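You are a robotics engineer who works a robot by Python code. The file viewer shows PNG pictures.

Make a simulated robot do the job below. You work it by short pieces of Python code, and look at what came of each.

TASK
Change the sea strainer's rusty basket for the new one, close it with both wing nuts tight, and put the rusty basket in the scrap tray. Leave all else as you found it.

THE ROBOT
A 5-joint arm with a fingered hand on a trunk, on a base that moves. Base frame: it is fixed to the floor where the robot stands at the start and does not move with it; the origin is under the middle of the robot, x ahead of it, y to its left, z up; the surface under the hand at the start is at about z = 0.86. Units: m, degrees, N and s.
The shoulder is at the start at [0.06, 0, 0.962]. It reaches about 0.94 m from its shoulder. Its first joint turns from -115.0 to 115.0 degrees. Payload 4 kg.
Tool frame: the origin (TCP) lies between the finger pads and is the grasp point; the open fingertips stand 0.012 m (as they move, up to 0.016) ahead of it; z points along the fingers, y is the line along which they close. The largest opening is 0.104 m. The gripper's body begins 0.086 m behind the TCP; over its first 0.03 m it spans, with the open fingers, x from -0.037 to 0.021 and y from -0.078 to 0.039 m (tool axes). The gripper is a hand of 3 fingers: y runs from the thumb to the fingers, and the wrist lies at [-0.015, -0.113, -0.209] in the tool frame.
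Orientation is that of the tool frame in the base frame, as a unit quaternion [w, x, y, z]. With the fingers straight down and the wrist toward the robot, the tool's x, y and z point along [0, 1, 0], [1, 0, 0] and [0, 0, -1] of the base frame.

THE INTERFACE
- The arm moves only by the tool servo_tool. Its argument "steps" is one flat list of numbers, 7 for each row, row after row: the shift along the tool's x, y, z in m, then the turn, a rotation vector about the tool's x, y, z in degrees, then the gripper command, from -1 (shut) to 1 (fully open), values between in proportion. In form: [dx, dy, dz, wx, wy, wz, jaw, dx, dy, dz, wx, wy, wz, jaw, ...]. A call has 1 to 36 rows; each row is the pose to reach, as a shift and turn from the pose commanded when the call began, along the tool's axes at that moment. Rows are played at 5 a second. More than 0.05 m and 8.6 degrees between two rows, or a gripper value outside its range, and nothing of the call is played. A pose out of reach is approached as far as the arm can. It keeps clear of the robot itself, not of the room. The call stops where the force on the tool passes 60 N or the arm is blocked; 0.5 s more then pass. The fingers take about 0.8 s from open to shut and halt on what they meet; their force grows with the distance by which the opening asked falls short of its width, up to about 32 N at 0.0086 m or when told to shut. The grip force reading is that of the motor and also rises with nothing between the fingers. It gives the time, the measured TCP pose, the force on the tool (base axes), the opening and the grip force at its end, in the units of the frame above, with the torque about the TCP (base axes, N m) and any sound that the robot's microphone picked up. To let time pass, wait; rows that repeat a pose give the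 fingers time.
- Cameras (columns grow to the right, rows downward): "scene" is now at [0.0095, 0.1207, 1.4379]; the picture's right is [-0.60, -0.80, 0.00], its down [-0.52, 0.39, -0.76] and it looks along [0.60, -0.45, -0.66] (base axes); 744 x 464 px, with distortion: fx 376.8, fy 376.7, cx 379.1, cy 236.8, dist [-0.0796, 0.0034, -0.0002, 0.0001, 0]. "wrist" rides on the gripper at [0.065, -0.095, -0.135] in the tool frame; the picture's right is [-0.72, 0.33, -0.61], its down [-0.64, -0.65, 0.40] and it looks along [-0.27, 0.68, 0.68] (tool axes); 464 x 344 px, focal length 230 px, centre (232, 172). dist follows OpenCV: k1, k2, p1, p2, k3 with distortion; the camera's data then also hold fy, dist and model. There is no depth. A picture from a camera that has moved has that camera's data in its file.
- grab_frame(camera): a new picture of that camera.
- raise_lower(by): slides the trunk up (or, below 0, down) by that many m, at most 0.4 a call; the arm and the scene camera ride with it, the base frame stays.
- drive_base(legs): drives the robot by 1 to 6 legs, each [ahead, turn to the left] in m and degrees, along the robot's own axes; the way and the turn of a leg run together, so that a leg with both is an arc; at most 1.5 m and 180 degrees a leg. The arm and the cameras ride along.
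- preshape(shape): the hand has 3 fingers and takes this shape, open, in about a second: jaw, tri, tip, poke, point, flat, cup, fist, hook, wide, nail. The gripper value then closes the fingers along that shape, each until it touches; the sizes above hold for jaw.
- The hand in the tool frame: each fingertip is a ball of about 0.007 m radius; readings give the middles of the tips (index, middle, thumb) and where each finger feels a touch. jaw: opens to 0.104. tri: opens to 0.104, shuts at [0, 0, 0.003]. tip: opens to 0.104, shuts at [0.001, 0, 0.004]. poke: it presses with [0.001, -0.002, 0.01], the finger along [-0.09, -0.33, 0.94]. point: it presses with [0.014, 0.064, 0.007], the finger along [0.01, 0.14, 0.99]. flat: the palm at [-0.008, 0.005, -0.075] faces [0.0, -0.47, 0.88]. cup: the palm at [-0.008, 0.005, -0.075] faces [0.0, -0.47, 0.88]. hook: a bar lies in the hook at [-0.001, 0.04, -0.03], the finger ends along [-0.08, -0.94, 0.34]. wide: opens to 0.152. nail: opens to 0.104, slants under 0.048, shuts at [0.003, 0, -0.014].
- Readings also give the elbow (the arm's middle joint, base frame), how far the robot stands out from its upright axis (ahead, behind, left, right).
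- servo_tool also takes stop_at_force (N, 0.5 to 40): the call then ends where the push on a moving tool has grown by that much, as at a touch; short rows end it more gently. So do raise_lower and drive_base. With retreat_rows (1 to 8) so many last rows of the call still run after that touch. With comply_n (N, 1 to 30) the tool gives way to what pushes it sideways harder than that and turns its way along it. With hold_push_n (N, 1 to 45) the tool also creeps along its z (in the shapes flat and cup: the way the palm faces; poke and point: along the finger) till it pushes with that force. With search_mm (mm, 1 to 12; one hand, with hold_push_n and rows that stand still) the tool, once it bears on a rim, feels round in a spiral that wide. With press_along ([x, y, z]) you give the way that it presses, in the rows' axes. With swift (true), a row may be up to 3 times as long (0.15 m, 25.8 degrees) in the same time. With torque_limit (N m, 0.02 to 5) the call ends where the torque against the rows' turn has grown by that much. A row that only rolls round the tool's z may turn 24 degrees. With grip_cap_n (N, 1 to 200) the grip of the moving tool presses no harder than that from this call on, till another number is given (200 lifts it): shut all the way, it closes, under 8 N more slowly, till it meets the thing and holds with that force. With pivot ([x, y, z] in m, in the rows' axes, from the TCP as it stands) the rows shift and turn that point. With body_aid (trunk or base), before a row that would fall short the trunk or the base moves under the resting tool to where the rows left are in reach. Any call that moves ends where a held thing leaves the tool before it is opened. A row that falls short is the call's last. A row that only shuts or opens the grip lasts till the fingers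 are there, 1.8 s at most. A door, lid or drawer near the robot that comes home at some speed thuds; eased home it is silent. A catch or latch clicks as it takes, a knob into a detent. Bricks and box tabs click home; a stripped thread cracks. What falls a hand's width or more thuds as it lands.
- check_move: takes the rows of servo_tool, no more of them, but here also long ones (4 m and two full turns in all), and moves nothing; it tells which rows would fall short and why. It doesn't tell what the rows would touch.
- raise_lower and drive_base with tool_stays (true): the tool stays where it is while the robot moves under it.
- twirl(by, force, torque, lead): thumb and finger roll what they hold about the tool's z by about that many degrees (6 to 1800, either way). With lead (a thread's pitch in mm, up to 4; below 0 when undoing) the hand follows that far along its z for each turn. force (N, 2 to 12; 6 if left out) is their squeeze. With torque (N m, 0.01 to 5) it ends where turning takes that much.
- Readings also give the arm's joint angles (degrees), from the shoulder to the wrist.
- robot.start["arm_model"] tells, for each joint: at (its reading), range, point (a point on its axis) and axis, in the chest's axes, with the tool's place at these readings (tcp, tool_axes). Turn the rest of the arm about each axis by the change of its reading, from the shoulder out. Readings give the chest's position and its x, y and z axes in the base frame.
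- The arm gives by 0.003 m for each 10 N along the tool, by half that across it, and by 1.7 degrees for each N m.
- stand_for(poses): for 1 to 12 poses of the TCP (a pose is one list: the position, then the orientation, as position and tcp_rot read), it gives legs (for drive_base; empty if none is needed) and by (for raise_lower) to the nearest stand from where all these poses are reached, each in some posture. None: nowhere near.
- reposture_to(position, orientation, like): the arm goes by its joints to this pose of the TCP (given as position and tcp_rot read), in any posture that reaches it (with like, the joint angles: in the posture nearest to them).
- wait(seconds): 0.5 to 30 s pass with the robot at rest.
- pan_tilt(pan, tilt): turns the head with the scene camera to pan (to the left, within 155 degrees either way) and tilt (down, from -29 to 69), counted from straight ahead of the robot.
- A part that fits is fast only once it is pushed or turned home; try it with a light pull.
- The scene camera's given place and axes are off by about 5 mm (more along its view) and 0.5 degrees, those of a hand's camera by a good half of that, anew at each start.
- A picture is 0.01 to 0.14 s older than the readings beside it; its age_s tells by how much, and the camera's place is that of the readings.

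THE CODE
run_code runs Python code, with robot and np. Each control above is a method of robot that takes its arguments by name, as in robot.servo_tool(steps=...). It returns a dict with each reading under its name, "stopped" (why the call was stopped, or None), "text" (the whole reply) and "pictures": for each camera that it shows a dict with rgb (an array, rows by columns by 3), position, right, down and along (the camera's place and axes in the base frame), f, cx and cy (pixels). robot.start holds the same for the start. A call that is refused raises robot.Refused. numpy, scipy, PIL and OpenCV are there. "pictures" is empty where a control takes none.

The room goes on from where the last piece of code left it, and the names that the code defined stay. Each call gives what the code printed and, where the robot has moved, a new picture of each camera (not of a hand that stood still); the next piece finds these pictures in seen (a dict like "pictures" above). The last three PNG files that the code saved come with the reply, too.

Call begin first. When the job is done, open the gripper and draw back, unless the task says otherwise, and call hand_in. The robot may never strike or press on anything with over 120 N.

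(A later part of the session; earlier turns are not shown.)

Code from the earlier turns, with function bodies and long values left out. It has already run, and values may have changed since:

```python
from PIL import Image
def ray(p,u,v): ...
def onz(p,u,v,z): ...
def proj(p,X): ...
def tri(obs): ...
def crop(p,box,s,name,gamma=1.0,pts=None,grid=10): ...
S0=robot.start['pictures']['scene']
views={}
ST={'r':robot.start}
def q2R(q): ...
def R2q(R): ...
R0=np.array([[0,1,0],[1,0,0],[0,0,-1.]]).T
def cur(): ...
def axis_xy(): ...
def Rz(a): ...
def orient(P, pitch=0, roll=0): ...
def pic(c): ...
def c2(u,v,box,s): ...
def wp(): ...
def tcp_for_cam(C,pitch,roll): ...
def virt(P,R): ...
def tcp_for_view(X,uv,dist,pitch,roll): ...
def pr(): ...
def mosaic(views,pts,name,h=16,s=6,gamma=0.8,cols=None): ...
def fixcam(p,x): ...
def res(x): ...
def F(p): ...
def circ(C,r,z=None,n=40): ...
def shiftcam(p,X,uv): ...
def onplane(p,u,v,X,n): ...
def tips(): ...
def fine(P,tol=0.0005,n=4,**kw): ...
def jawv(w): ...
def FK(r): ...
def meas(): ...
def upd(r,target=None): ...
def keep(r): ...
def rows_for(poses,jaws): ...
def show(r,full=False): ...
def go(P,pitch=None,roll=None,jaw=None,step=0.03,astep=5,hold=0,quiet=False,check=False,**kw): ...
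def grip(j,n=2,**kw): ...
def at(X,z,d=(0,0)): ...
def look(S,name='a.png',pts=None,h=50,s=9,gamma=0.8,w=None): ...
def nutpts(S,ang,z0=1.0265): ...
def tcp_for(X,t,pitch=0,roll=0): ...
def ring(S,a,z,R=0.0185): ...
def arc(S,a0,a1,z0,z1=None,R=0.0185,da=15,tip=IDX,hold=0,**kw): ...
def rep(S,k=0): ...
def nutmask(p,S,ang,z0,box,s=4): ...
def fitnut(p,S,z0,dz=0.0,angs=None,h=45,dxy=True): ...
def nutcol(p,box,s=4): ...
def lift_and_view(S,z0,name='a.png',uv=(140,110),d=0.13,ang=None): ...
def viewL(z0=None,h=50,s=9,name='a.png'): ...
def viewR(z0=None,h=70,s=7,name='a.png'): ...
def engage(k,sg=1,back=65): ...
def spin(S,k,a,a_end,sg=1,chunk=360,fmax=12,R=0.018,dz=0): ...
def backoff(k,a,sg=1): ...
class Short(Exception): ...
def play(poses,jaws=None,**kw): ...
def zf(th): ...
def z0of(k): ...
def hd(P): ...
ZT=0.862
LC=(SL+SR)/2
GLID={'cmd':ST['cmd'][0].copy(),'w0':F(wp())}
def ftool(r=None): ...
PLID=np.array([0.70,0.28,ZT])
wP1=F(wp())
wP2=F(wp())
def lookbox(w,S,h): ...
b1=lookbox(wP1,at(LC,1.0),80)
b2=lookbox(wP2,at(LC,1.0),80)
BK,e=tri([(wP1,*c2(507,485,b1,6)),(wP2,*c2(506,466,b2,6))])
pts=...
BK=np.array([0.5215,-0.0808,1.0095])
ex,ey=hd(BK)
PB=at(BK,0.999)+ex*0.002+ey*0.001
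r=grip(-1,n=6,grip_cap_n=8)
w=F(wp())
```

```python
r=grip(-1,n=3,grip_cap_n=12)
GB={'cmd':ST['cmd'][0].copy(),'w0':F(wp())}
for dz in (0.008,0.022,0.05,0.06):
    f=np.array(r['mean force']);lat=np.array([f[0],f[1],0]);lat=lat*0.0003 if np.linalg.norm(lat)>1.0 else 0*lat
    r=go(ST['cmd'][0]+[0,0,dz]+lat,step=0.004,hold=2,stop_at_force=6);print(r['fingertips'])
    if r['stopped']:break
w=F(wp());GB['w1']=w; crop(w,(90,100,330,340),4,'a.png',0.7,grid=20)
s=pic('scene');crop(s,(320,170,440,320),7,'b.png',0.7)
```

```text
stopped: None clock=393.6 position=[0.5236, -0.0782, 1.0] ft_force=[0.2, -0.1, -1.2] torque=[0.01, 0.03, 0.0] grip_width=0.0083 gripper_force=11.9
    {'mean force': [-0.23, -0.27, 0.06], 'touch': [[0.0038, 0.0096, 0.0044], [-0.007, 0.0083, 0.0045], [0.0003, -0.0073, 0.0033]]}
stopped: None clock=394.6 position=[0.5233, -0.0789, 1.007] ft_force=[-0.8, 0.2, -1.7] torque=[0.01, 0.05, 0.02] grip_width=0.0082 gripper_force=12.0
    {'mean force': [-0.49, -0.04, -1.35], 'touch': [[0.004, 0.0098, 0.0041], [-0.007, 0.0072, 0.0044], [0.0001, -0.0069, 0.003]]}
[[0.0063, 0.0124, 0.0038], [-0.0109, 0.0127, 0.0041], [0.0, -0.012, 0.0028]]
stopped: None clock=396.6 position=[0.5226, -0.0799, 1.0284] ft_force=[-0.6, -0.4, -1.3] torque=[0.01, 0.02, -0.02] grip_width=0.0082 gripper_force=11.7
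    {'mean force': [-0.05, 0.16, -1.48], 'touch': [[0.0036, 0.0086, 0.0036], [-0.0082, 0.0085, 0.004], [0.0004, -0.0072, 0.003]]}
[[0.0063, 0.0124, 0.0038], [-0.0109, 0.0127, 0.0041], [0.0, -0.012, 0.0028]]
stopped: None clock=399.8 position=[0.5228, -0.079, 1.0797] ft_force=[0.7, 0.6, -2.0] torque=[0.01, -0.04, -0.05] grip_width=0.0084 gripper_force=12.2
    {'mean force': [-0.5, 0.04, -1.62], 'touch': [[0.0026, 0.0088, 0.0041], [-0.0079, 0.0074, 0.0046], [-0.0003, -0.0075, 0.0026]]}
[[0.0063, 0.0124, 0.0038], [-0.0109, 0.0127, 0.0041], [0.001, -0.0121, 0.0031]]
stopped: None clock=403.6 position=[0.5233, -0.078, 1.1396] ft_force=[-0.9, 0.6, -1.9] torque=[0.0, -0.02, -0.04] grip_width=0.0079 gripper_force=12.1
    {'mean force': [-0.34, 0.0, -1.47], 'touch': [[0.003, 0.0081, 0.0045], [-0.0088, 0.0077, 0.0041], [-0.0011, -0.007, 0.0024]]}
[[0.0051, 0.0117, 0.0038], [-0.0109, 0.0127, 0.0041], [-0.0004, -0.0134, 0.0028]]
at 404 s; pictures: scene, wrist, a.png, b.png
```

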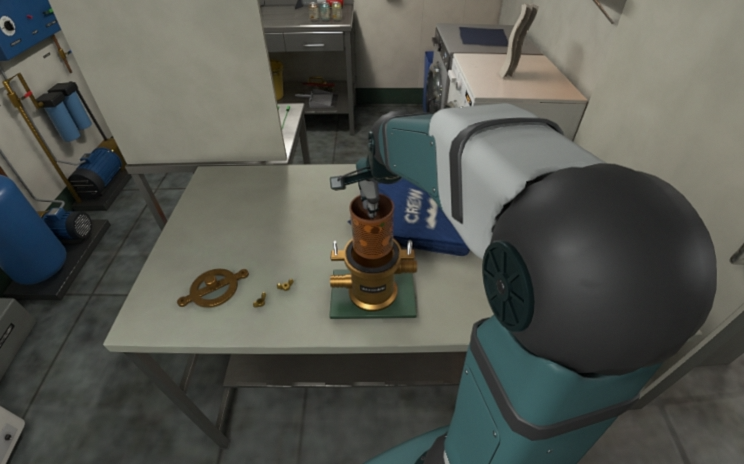

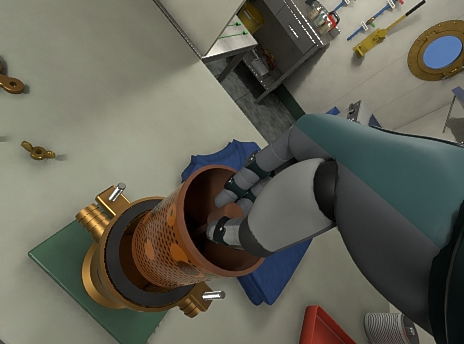

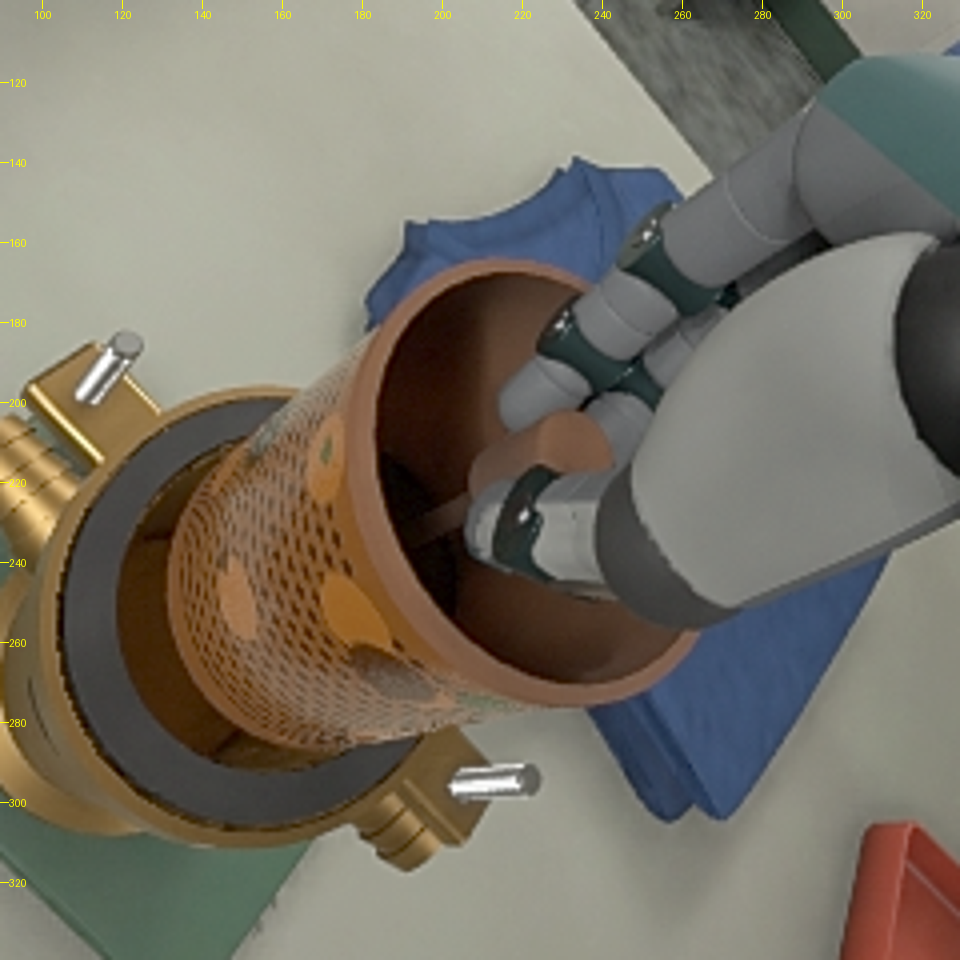

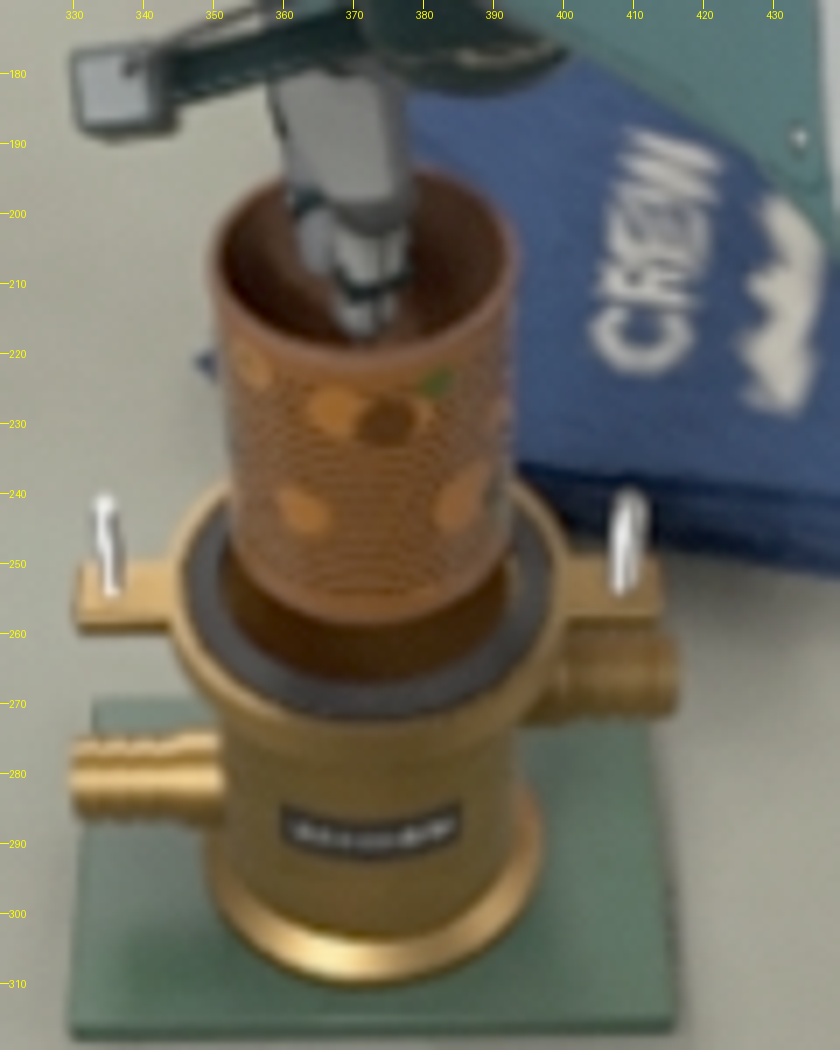

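```python
s=pic('scene');crop(s,(495,150,625,280),8,'b.png',0.7)
cs=[onz(s,u,v,ZT+0.03) for u,v in [(510,219),(574,216),(599,255),(527,260)]];print(np.array(cs),np.mean(cs,0))
print(onz(s,*(583,201),ZT),onz(s,594,172,ZT+0.11))
r=go(at(ST['cmd'][0],1.20),step=0.01,quiet=True)
PTR=np.mean(cs,0)
r=go(at([0.50,-0.33],1.20),step=0.02,quiet=True)
r=go(at(PTR,1.10),step=0.02,hold=2)
w=F(wp())
crop(w,(0,0,464,344),3,'a.png',0.7,grid=20,pts=np.vstack(cs+[circ(PTR,.04,ZT)]))
```

```text
[[ 0.5668 -0.5279  0.892 ]
 [ 0.4977 -0.7085  0.892 ]
 [ 0.3549 -0.6547  0.892 ]
 [ 0.4244 -0.4679  0.892 ]] [ 0.4609 -0.5898  0.892 ]
[ 0.5585 -0.8257  0.862 ] [ 0.563  -0.8198  0.972 ]
stopped: None clock=412.4 position=[0.4614, -0.5899, 1.1015] ft_force=[0.0, 0.5, -1.3] torque=[0.01, 0.0, -0.01] grip_width=0.0078 gripper_force=11.6
    {'mean force': [0.12, -0.15, -1.72], 'touch': [[0.003, 0.0096, 0.003], [-0.0081, 0.0078, 0.0046], [-0.0007, -0.0072, 0.0035]]}
at 412 s; pictures: scene, wrist, b.png, a.png
```

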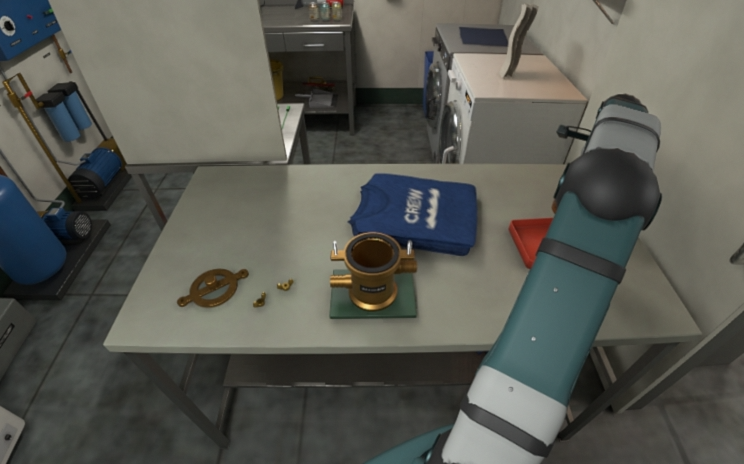

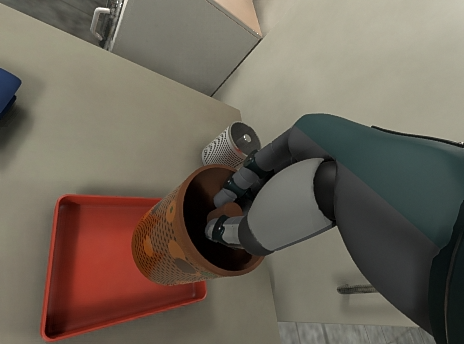

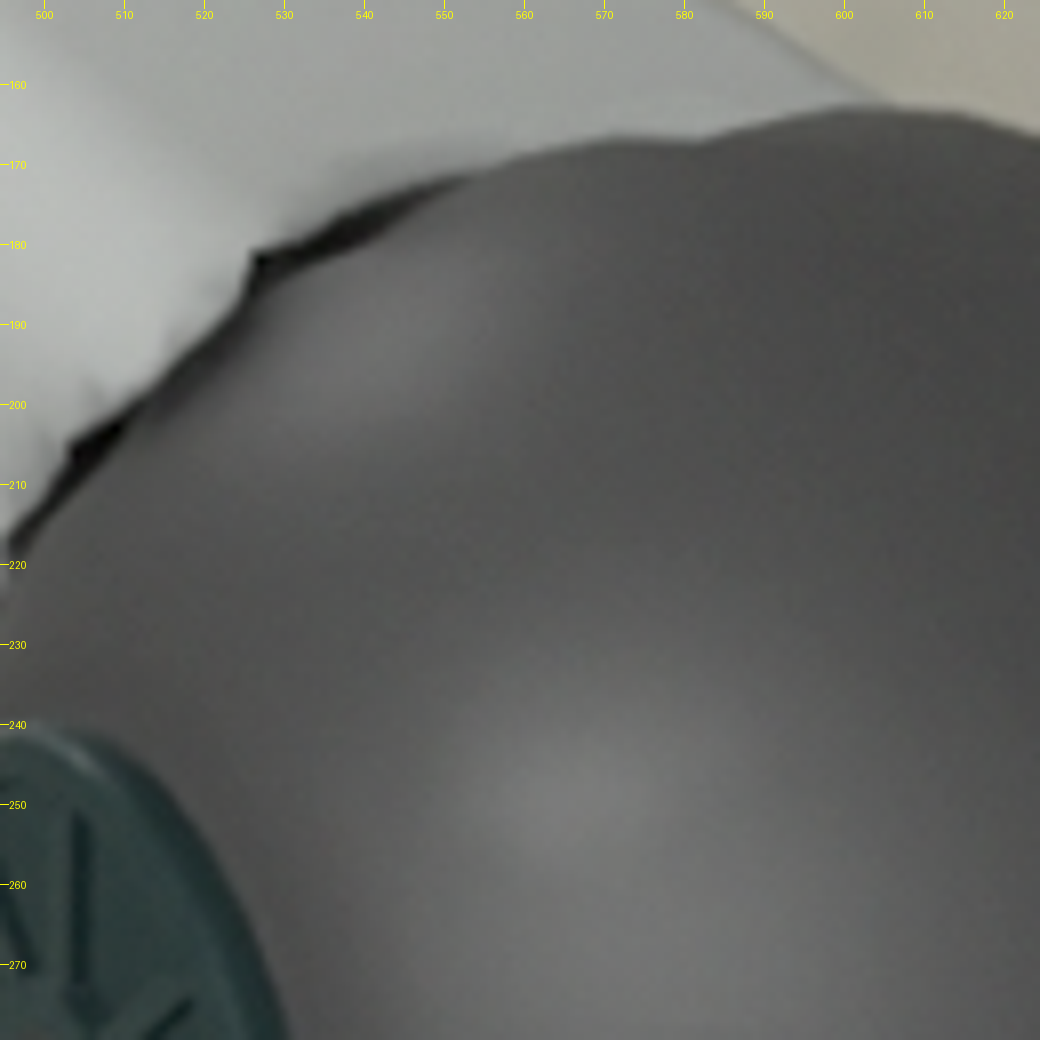

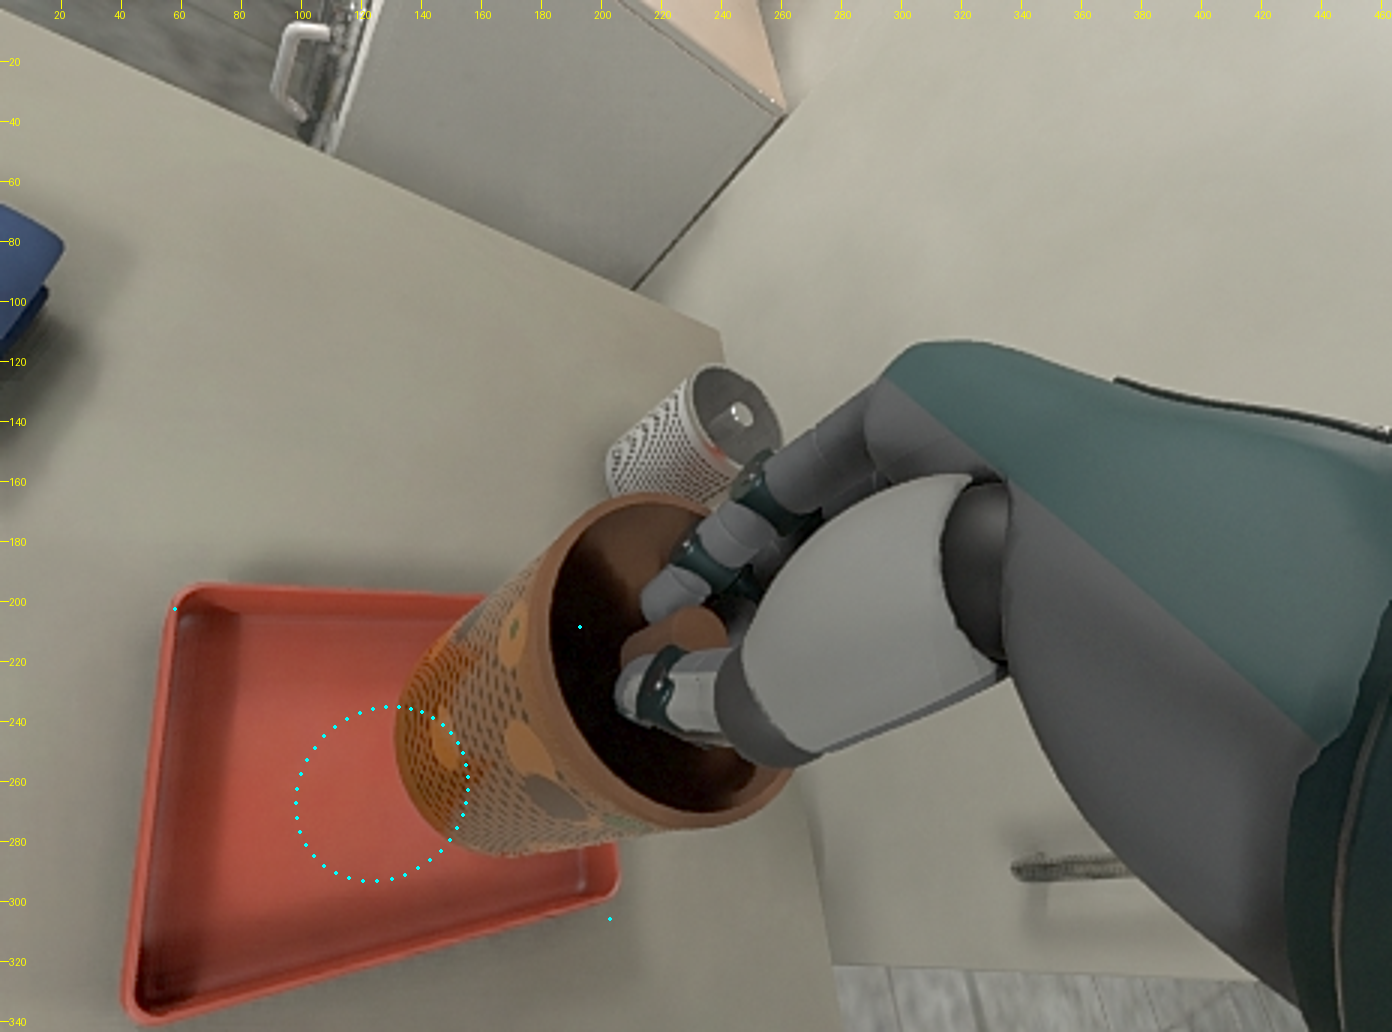

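```python
WN1=w
PTR=at(PTR,ZT,(0.004,-0.004))
r=go(at(PTR,0.995),step=0.015,hold=1)
r=go(at(PTR,0.945),step=0.002,stop_at_force=3);print(r['fingertips'])
```

```text
stopped: None clock=414.5 position=[0.4638, -0.5955, 0.9962] ft_force=[0.6, -0.3, -2.1] torque=[0.0, -0.07, 0.0] grip_width=0.0081 gripper_force=11.2
    {'touch': [[0.0029, 0.0082, 0.0038], [-0.0084, 0.0086, 0.0038], [-0.0019, -0.0073, 0.0028]]}
stopped: stopped in row 17: the force on the tool changed by as much as was asked; the commanded pose now lies on the row's line, as far along as the tool got clock=418.3 position=[0.4672, -0.5942, 0.9688] ft_force=[0.6, -0.3, -0.9] torque=[-0.02, 0.02, -0.01] grip_width=0.0077 gripper_force=11.3
    {'touch': [[0.003, 0.0084, 0.0035], [-0.0074, 0.0091, 0.0042], [0.0, -0.0068, 0.0028]], 'stopped in row 17': "the force on the tool changed by as much as was asked; the commanded pose now lies on the row's line, as far along as the tool got"}
[[0.0061, 0.0114, 0.0042], [-0.0109, 0.0127, 0.0041], [0.0012, -0.0125, 0.0031]]
at 418 s; pictures: scene, wrist
```

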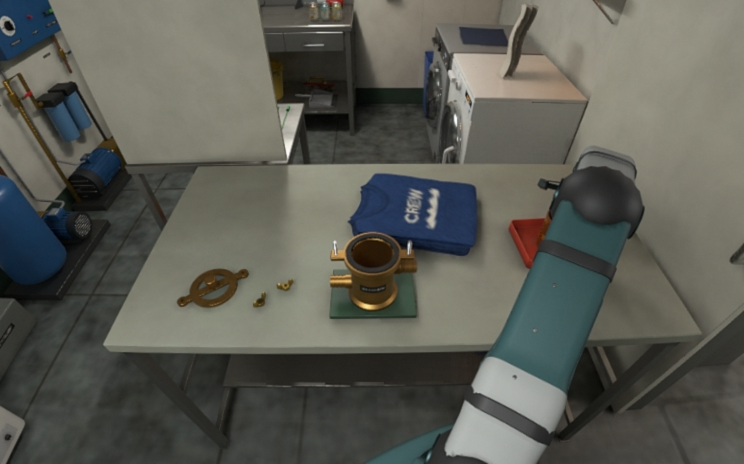

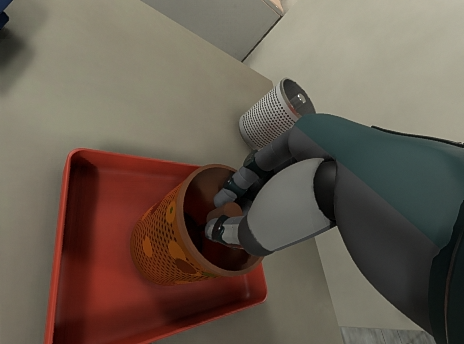

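```python
WN2=F(wp())
r=go(ST['cmd'][0]-[0,0,0.001],hold=1)
r=grip(jawv(0.022),n=3)
r=go(ST['cmd'][0]+[0,0,0.05],step=0.005,hold=1,stop_at_force=3)
r=go(at([0.50,-0.62],1.07),step=0.02,hold=2);WN3=F(wp())
NB=np.array([0.565,-0.825,0.975])
look(NB,'a.png',w=WN1,h=30,s=14,gamma=0.7);look(NB,'b.png',w=WN2,h=30,s=14,gamma=0.7);look(NB,'c.png',w=WN3,h=30,s=14,gamma=0.7)
```

```text
stopped: None clock=418.8 position=[0.4654, -0.595, 0.9696] ft_force=[0.7, -0.4, 1.5] torque=[0.0, -0.01, 0.04] grip_width=0.0078 gripper_force=11.7
    {'touch': [[0.0026, 0.0087, 0.0043], [-0.0074, 0.009, 0.0046], [-0.0002, -0.0071, 0.0029]]}
stopped: None clock=420.2 position=[0.4656, -0.5938, 0.9683] ft_force=[-0.4, 0.8, 0.1] torque=[0.0, -0.04, 0.0] grip_width=0.0229 gripper_force=0.1
    {'mean force': [0.51, 0.0, 0.64]}
stopped: None clock=422.8 position=[0.465, -0.5953, 1.0198] ft_force=[-0.3, -0.2, -0.1] torque=[0.03, -0.02, 0.01] grip_width=0.0227 gripper_force=0.0
stopped: None clock=424.1 position=[0.4973, -0.6194, 1.0702] ft_force=[0.2, 0.7, -0.5] torque=[-0.02, 0.01, 0.01] grip_width=0.0227 gripper_force=0.1
    {'mean force': [0.24, 0.02, 0.33]}
at 424 s; pictures: scene, wrist, a.png, b.png, c.png
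```

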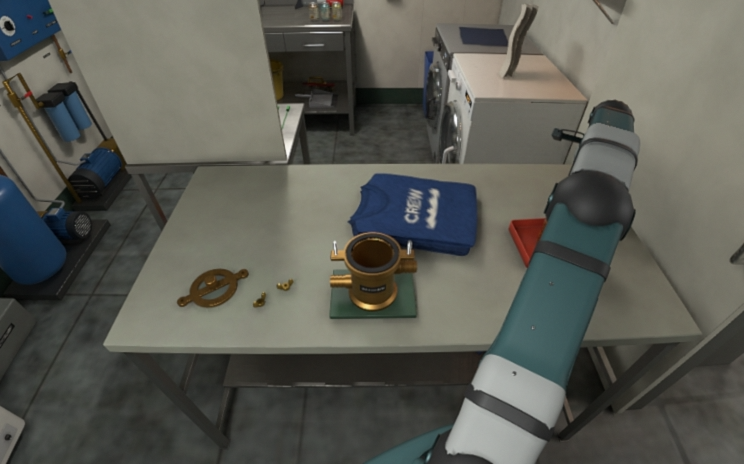

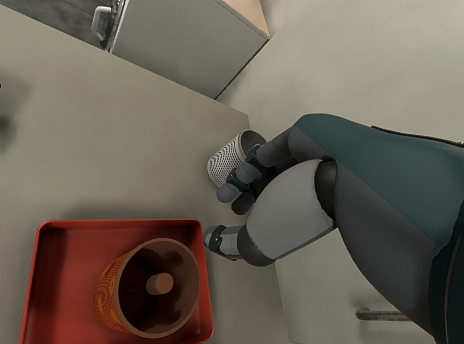

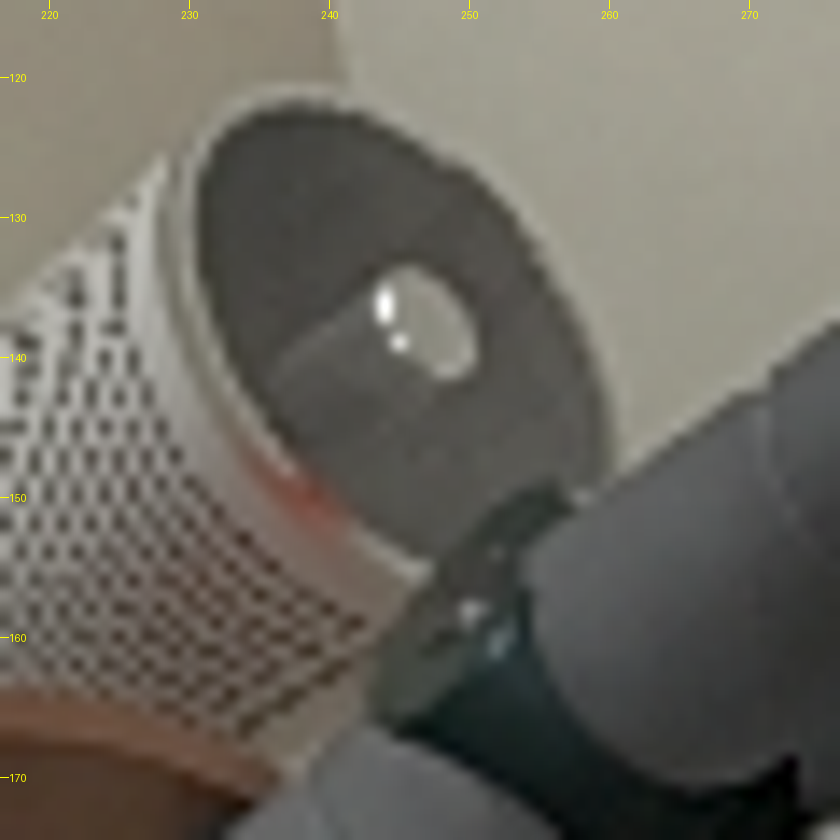

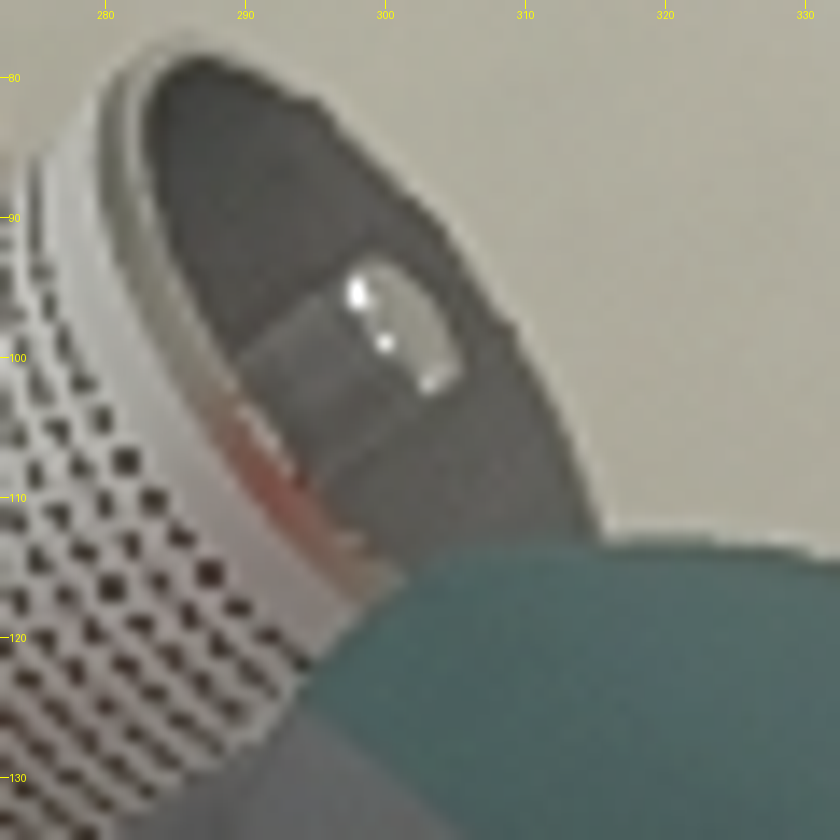

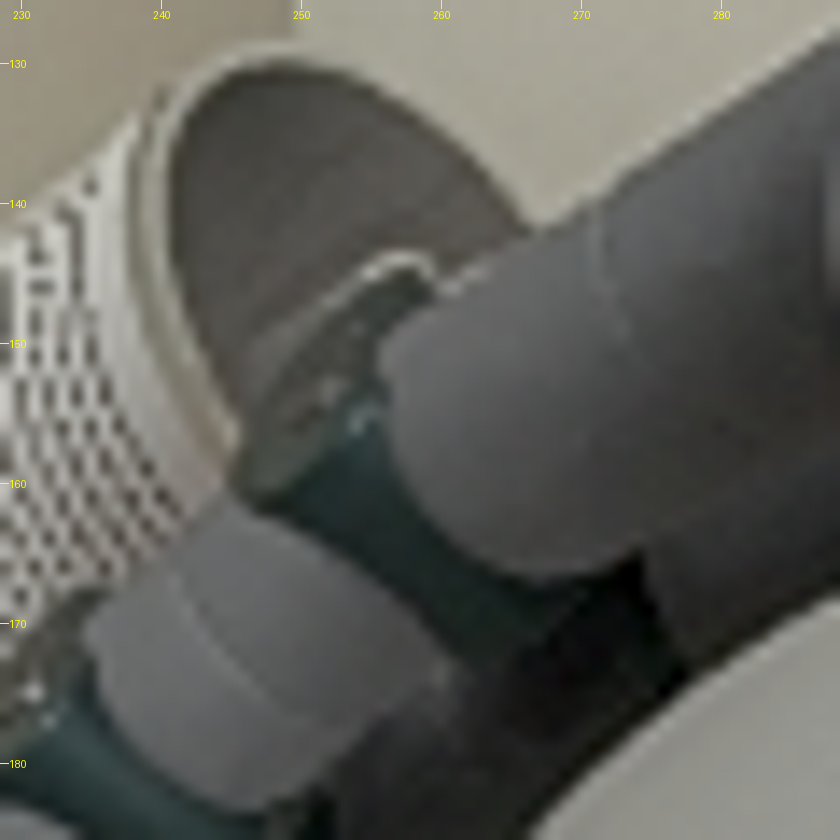

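```python
b1=lookbox(WN1,NB,30);b2=lookbox(WN2,NB,30)
NB,e=tri([(WN1,*c2(424,322,b1,14)),(WN2,*c2(405,322,b2,14))]);print(NB,e)
r=go(at([0.45,-0.45],1.15),quiet=True)
r=go([0.47,0.15,1.20],quiet=True)
for hdg in (-45,-50,-55):
    R=Rz(hdg)@R0
    x=robot.stand_for(poses=[[*map(float,at(NB,z)),*R2q(R)] for z in (0.965,1.12)]);print(hdg,x['text'])
ims=[]
for pan,tilt in [(-55,65),(-110,65)]:
    keep(robot.pan_tilt(pan=pan,tilt=tilt));p=pic('scene');views[(pan,tilt)]=p;ims.append(p['rgb'])
Image.fromarray((255*(np.vstack(ims)/255.)**0.7).astype(np.uint8)).resize((1116,1392),Image.BICUBIC).save('a.png')
```

```text
[ 0.5806 -0.8351  0.9751] [array([0.3, 0.5]), array([-0.4, -0.6])]
-45 legs: [[0.0, -78.7], [0.3824, 0.0], [0.0, 63.7]]
by: 0.0
-50 legs: [[0.0, -68.2], [0.4039, 0.0], [0.0, 38.2]]
by: 0.0
-55 legs: [[0.0, -63.4], [0.3354, 0.0], [0.0, 48.4]]
by: 0.0
at 434 s; pictures: scene, wrist, a.png
```

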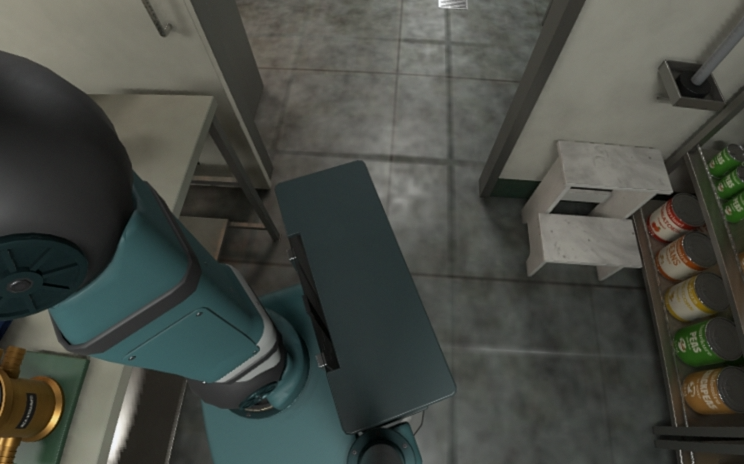

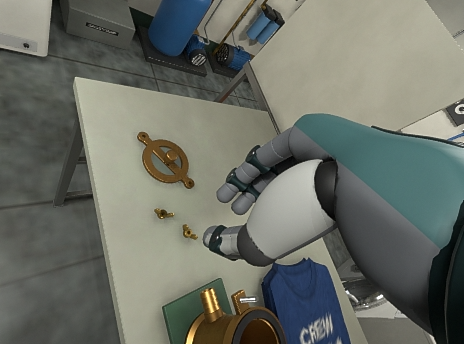

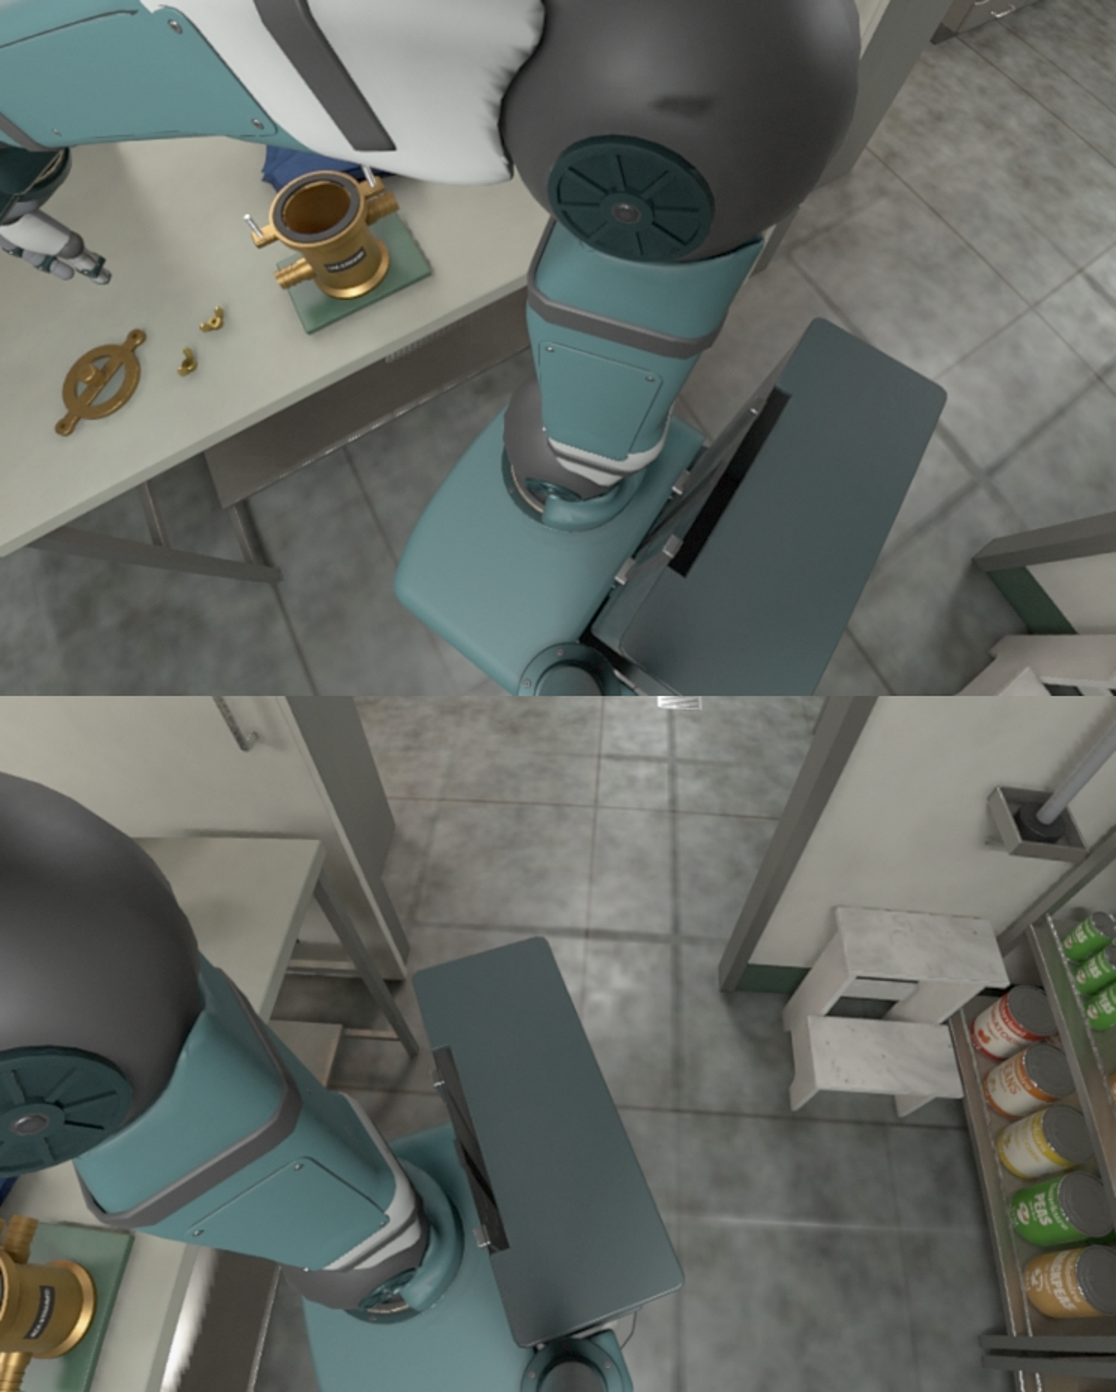

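```python
DN=np.array([0.913,-0.409]);DS=np.array([0.409,0.913])
ds=lambda X:(round(float(X[:2]@DN),3),round(float(X[:2]@DS),3))
p=views[(-55,65)];q=views[(-110,65)]
print('left foot',ds(onz(p,277/1.5,578/1.5,0)))
print('right foot',ds(onz(q,413/1.5,1053/1.5-464,0)), 'wall foot',ds(onz(q,407/1.5,980/1.5-464,0)),'door post',ds(onz(q,725/1.5,990/1.5-464,0)),'stool',ds(onz(q,793/1.5,1108/1.5-464,0)))
for z in (0.15,0.25,0.35): print('shelf',z,ds(onz(p,225/1.5,505/1.5,z)),ds(onz(p,528/1.5,345/1.5,z)),ds(onz(q,340/1.5,1025/1.5-464,z)), ds(onz(S0,527,357,z)))
print('edge',ds(onz(p,0,552/1.5,ZT)),ds(onz(p,520/1.5,285/1.5,ZT)),ds(onz(q,323/1.5,840/1.5-464,ZT)))
for z in (0.95,1.0): print('platform',onz(p,398/1.5,590/1.5,z),onz(p,710/1.5,440/1.5,z))
print('column',tri([(p,820/1.5,320/1.5),(q,415/1.5,973/1.5-464)]))
print(ST['r']['stands out'])
```

```text
left foot (0.395, 0.733)
right foot (0.413, -0.621) wall foot (0.484, -0.882) door post (-0.56, -0.919) stool (-0.748, -0.525)
shelf 0.15 (0.588, 0.733) (0.584, -0.159) (0.592, -0.627) (0.585, -0.617)
shelf 0.25 (0.541, 0.689) (0.538, -0.141) (0.542, -0.578) (0.536, -0.561)
shelf 0.35 (0.495, 0.645) (0.492, -0.122) (0.492, -0.529) (0.488, -0.504)
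edge (0.353, 0.722) (0.349, -0.067) (0.361, -0.636)
platform [0.134  0.2063 0.95  ] [-0.0521 -0.1223  0.95  ]
platform [0.1213 0.1996 1.    ] [-0.0499 -0.1028  1.    ]
column (array([-0.0567, -0.0983,  1.28  ]), [array([ 0.1, -0.3]), array([0.1, 0.3])])
[0.533, 0.286, 0.326, 0.326]
at 434 s; pictures: none, as the robot has not moved
```

```python
HOME=(ST['r']['robot x, y, heading'],axis_xy().copy());print(HOME)
keep(robot.pan_tilt(pan=-10,tilt=45))
r=go([0.40,0.30,1.20],quiet=True)
r=upd(robot.drive_base(legs=[[0,-98.5],[0.30,0],[0,62]]));print(r['text'])
print(ds(np.array(r['robot x, y, heading'])),np.linalg.norm(axis_xy()-NB[:2]))
```

```text
([0.002, -0.0003, 0.1], array([0.06, 0.  ]))
clock: 446.8
position: [0.4509, -0.3034, 1.1981]
tcp_rot: [0.001, 0.694, 0.72, -0.001]
ft_force: [-0.7, -0.1, 0.0]
torque: [0.01, -0.01, -0.03]
grip_width: 0.0227
gripper_force: 0.1
shape: jaw
fingertips: [[0.0057, 0.0184, 0.004], [-0.0114, 0.0188, 0.0039], [0.0, -0.0197, 0.003]]
joint angles: [-39.3, -8.0, 0.0, 114.6, 0.0, 36.4, -0.2]
elbow: [-0.0131, -0.3358, 1.4759]
trunk travel left (down, up): [-0.645, 0.345]
robot x, y, heading: [-0.0494, -0.2996, -37.4]
stands out: [0.458, 0.286, 0.341, 0.326]
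chest position: [-0.0497, -0.2995, 1.1333]
chest axes: [[0.7945, -0.6072, 0.0], [0.6072, 0.7945, -0.0002], [0.0001, 0.0001, 1.0]]
head pan, tilt: [-9.9, 45.1]
(0.077, -0.294) 0.7672089392633179
at 447 s; pictures: scene, wrist
```

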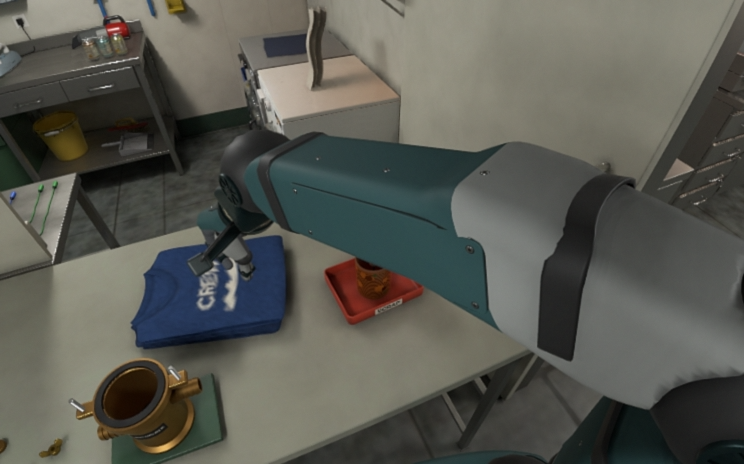

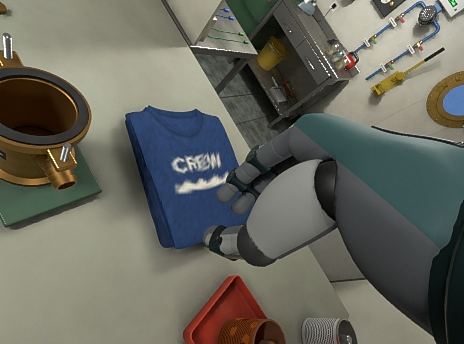

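```python
r=upd(robot.raise_lower(by=0.04))
ex,ey=hd(NB)
r=go(at(NB,1.13)-ey*0.10,jaw=jawv(0.025),quiet=True)
r=go(at(NB,1.04)-ey*0.06-ex*0.03,quiet=True,hold=2);WN4=F(wp())
r=go(at(NB,1.04)+ey*0.015-ex*0.07,quiet=True,hold=2);WN5=F(wp());print(r['joint angles'])
look(NB,'a.png',w=WN4,h=60,s=8,gamma=0.7);look(NB,'b.png',w=WN5,h=60,s=8,gamma=0.7)
```

```text
[9.5, 62.7, 0.0, 40.5, 0.0, 39.8, -0.1]
at 455 s; pictures: scene, wrist, a.png, b.png
```

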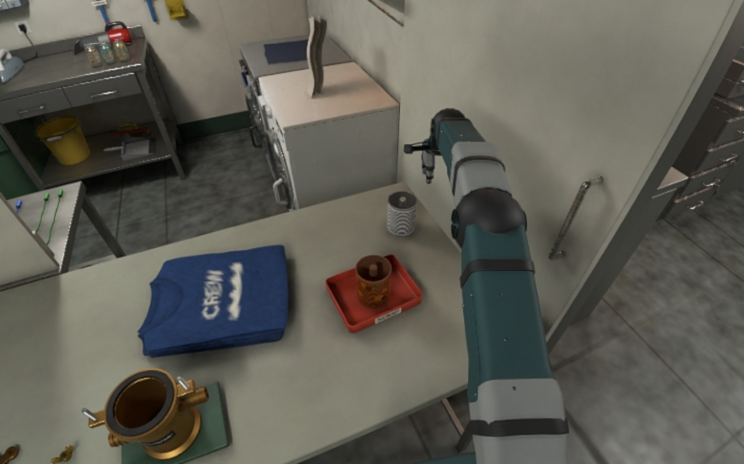

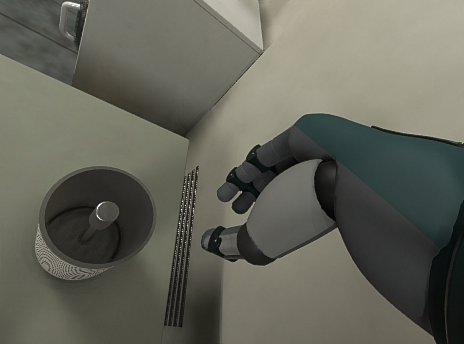

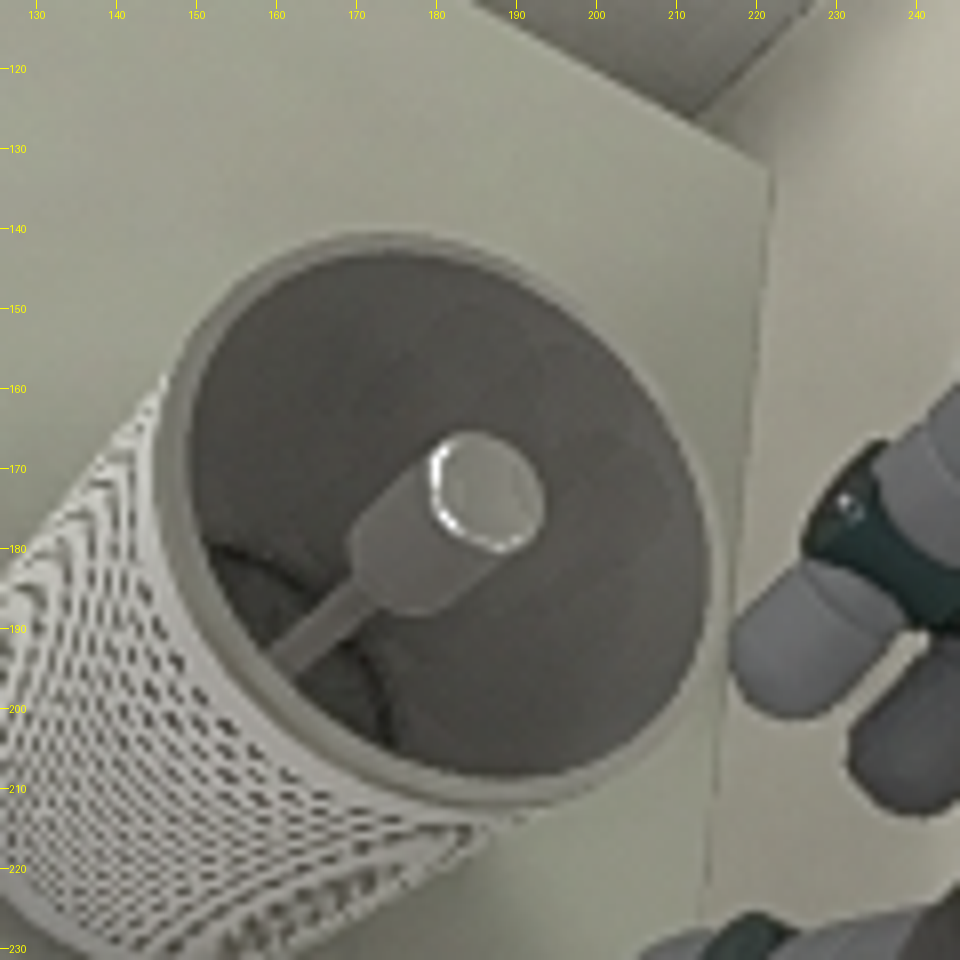

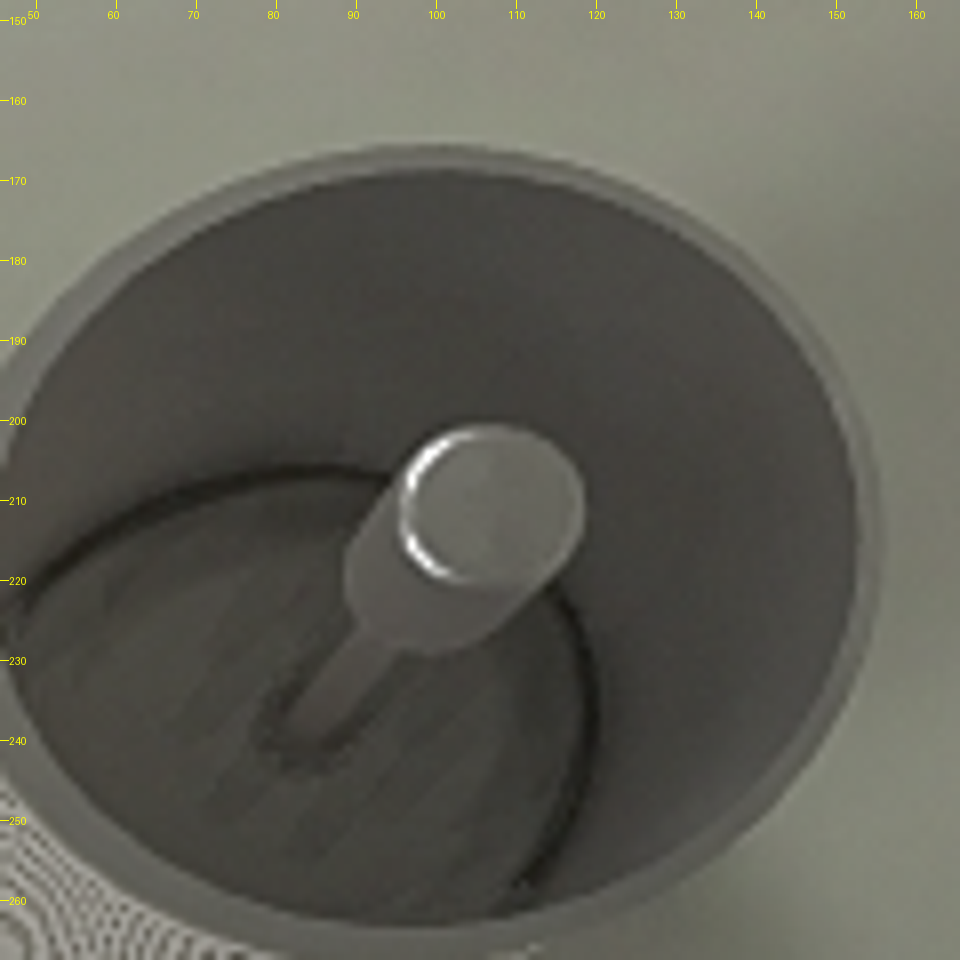

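```python
b1=lookbox(WN4,NB,60);b2=lookbox(WN5,NB,60)
NB,e=tri([(WN4,*c2(488,490,b1,8)),(WN5,*c2(493,504,b2,8))]);print(NB,e)
assert abs(NB[2]-0.975)<0.006
ex,ey=hd(NB)
PB2=at(NB,NB[2]-0.0095)+ex*0.0025+ey*0.0
r=go(at(PB2,1.04),jaw=jawv(0.026),quiet=True,hold=1)
r=go(at(PB2,1.0),step=0.01,quiet=True,hold=2)
w=F(wp());look(NB,'b.png',w=w,h=50,s=8,gamma=0.7,pts=np.vstack([circ(NB,.0087),tips()]))
r=go(PB2,step=0.003,hold=2,stop_at_force=3)
w=F(wp()); crop(w,(110,100,350,330),4,'a.png',0.7,grid=20,pts=np.vstack([circ(NB,.0087),tips()]))
```

```text
[ 0.5792 -0.8355  0.9752] [array([0.3, 0.5]), array([-0.4, -0.7])]
stopped: stopped in row 10: the force on the tool changed by as much as was asked; the commanded pose now lies on the row's line, as far along as the tool got clock=460.2 position=[0.5816, -0.8338, 0.9795] ft_force=[-1.2, -0.2, 1.4] torque=[-0.05, -0.04, 0.02] grip_width=0.0264 gripper_force=0.1
    {'touch': [None, [-0.0108, 0.0181, 0.0123], None], 'stopped in row 10': "the force on the tool changed by as much as was asked; the commanded pose now lies on the row's line, as far along as the tool got"}
at 460 s; pictures: scene, wrist, b.png, a.png
```

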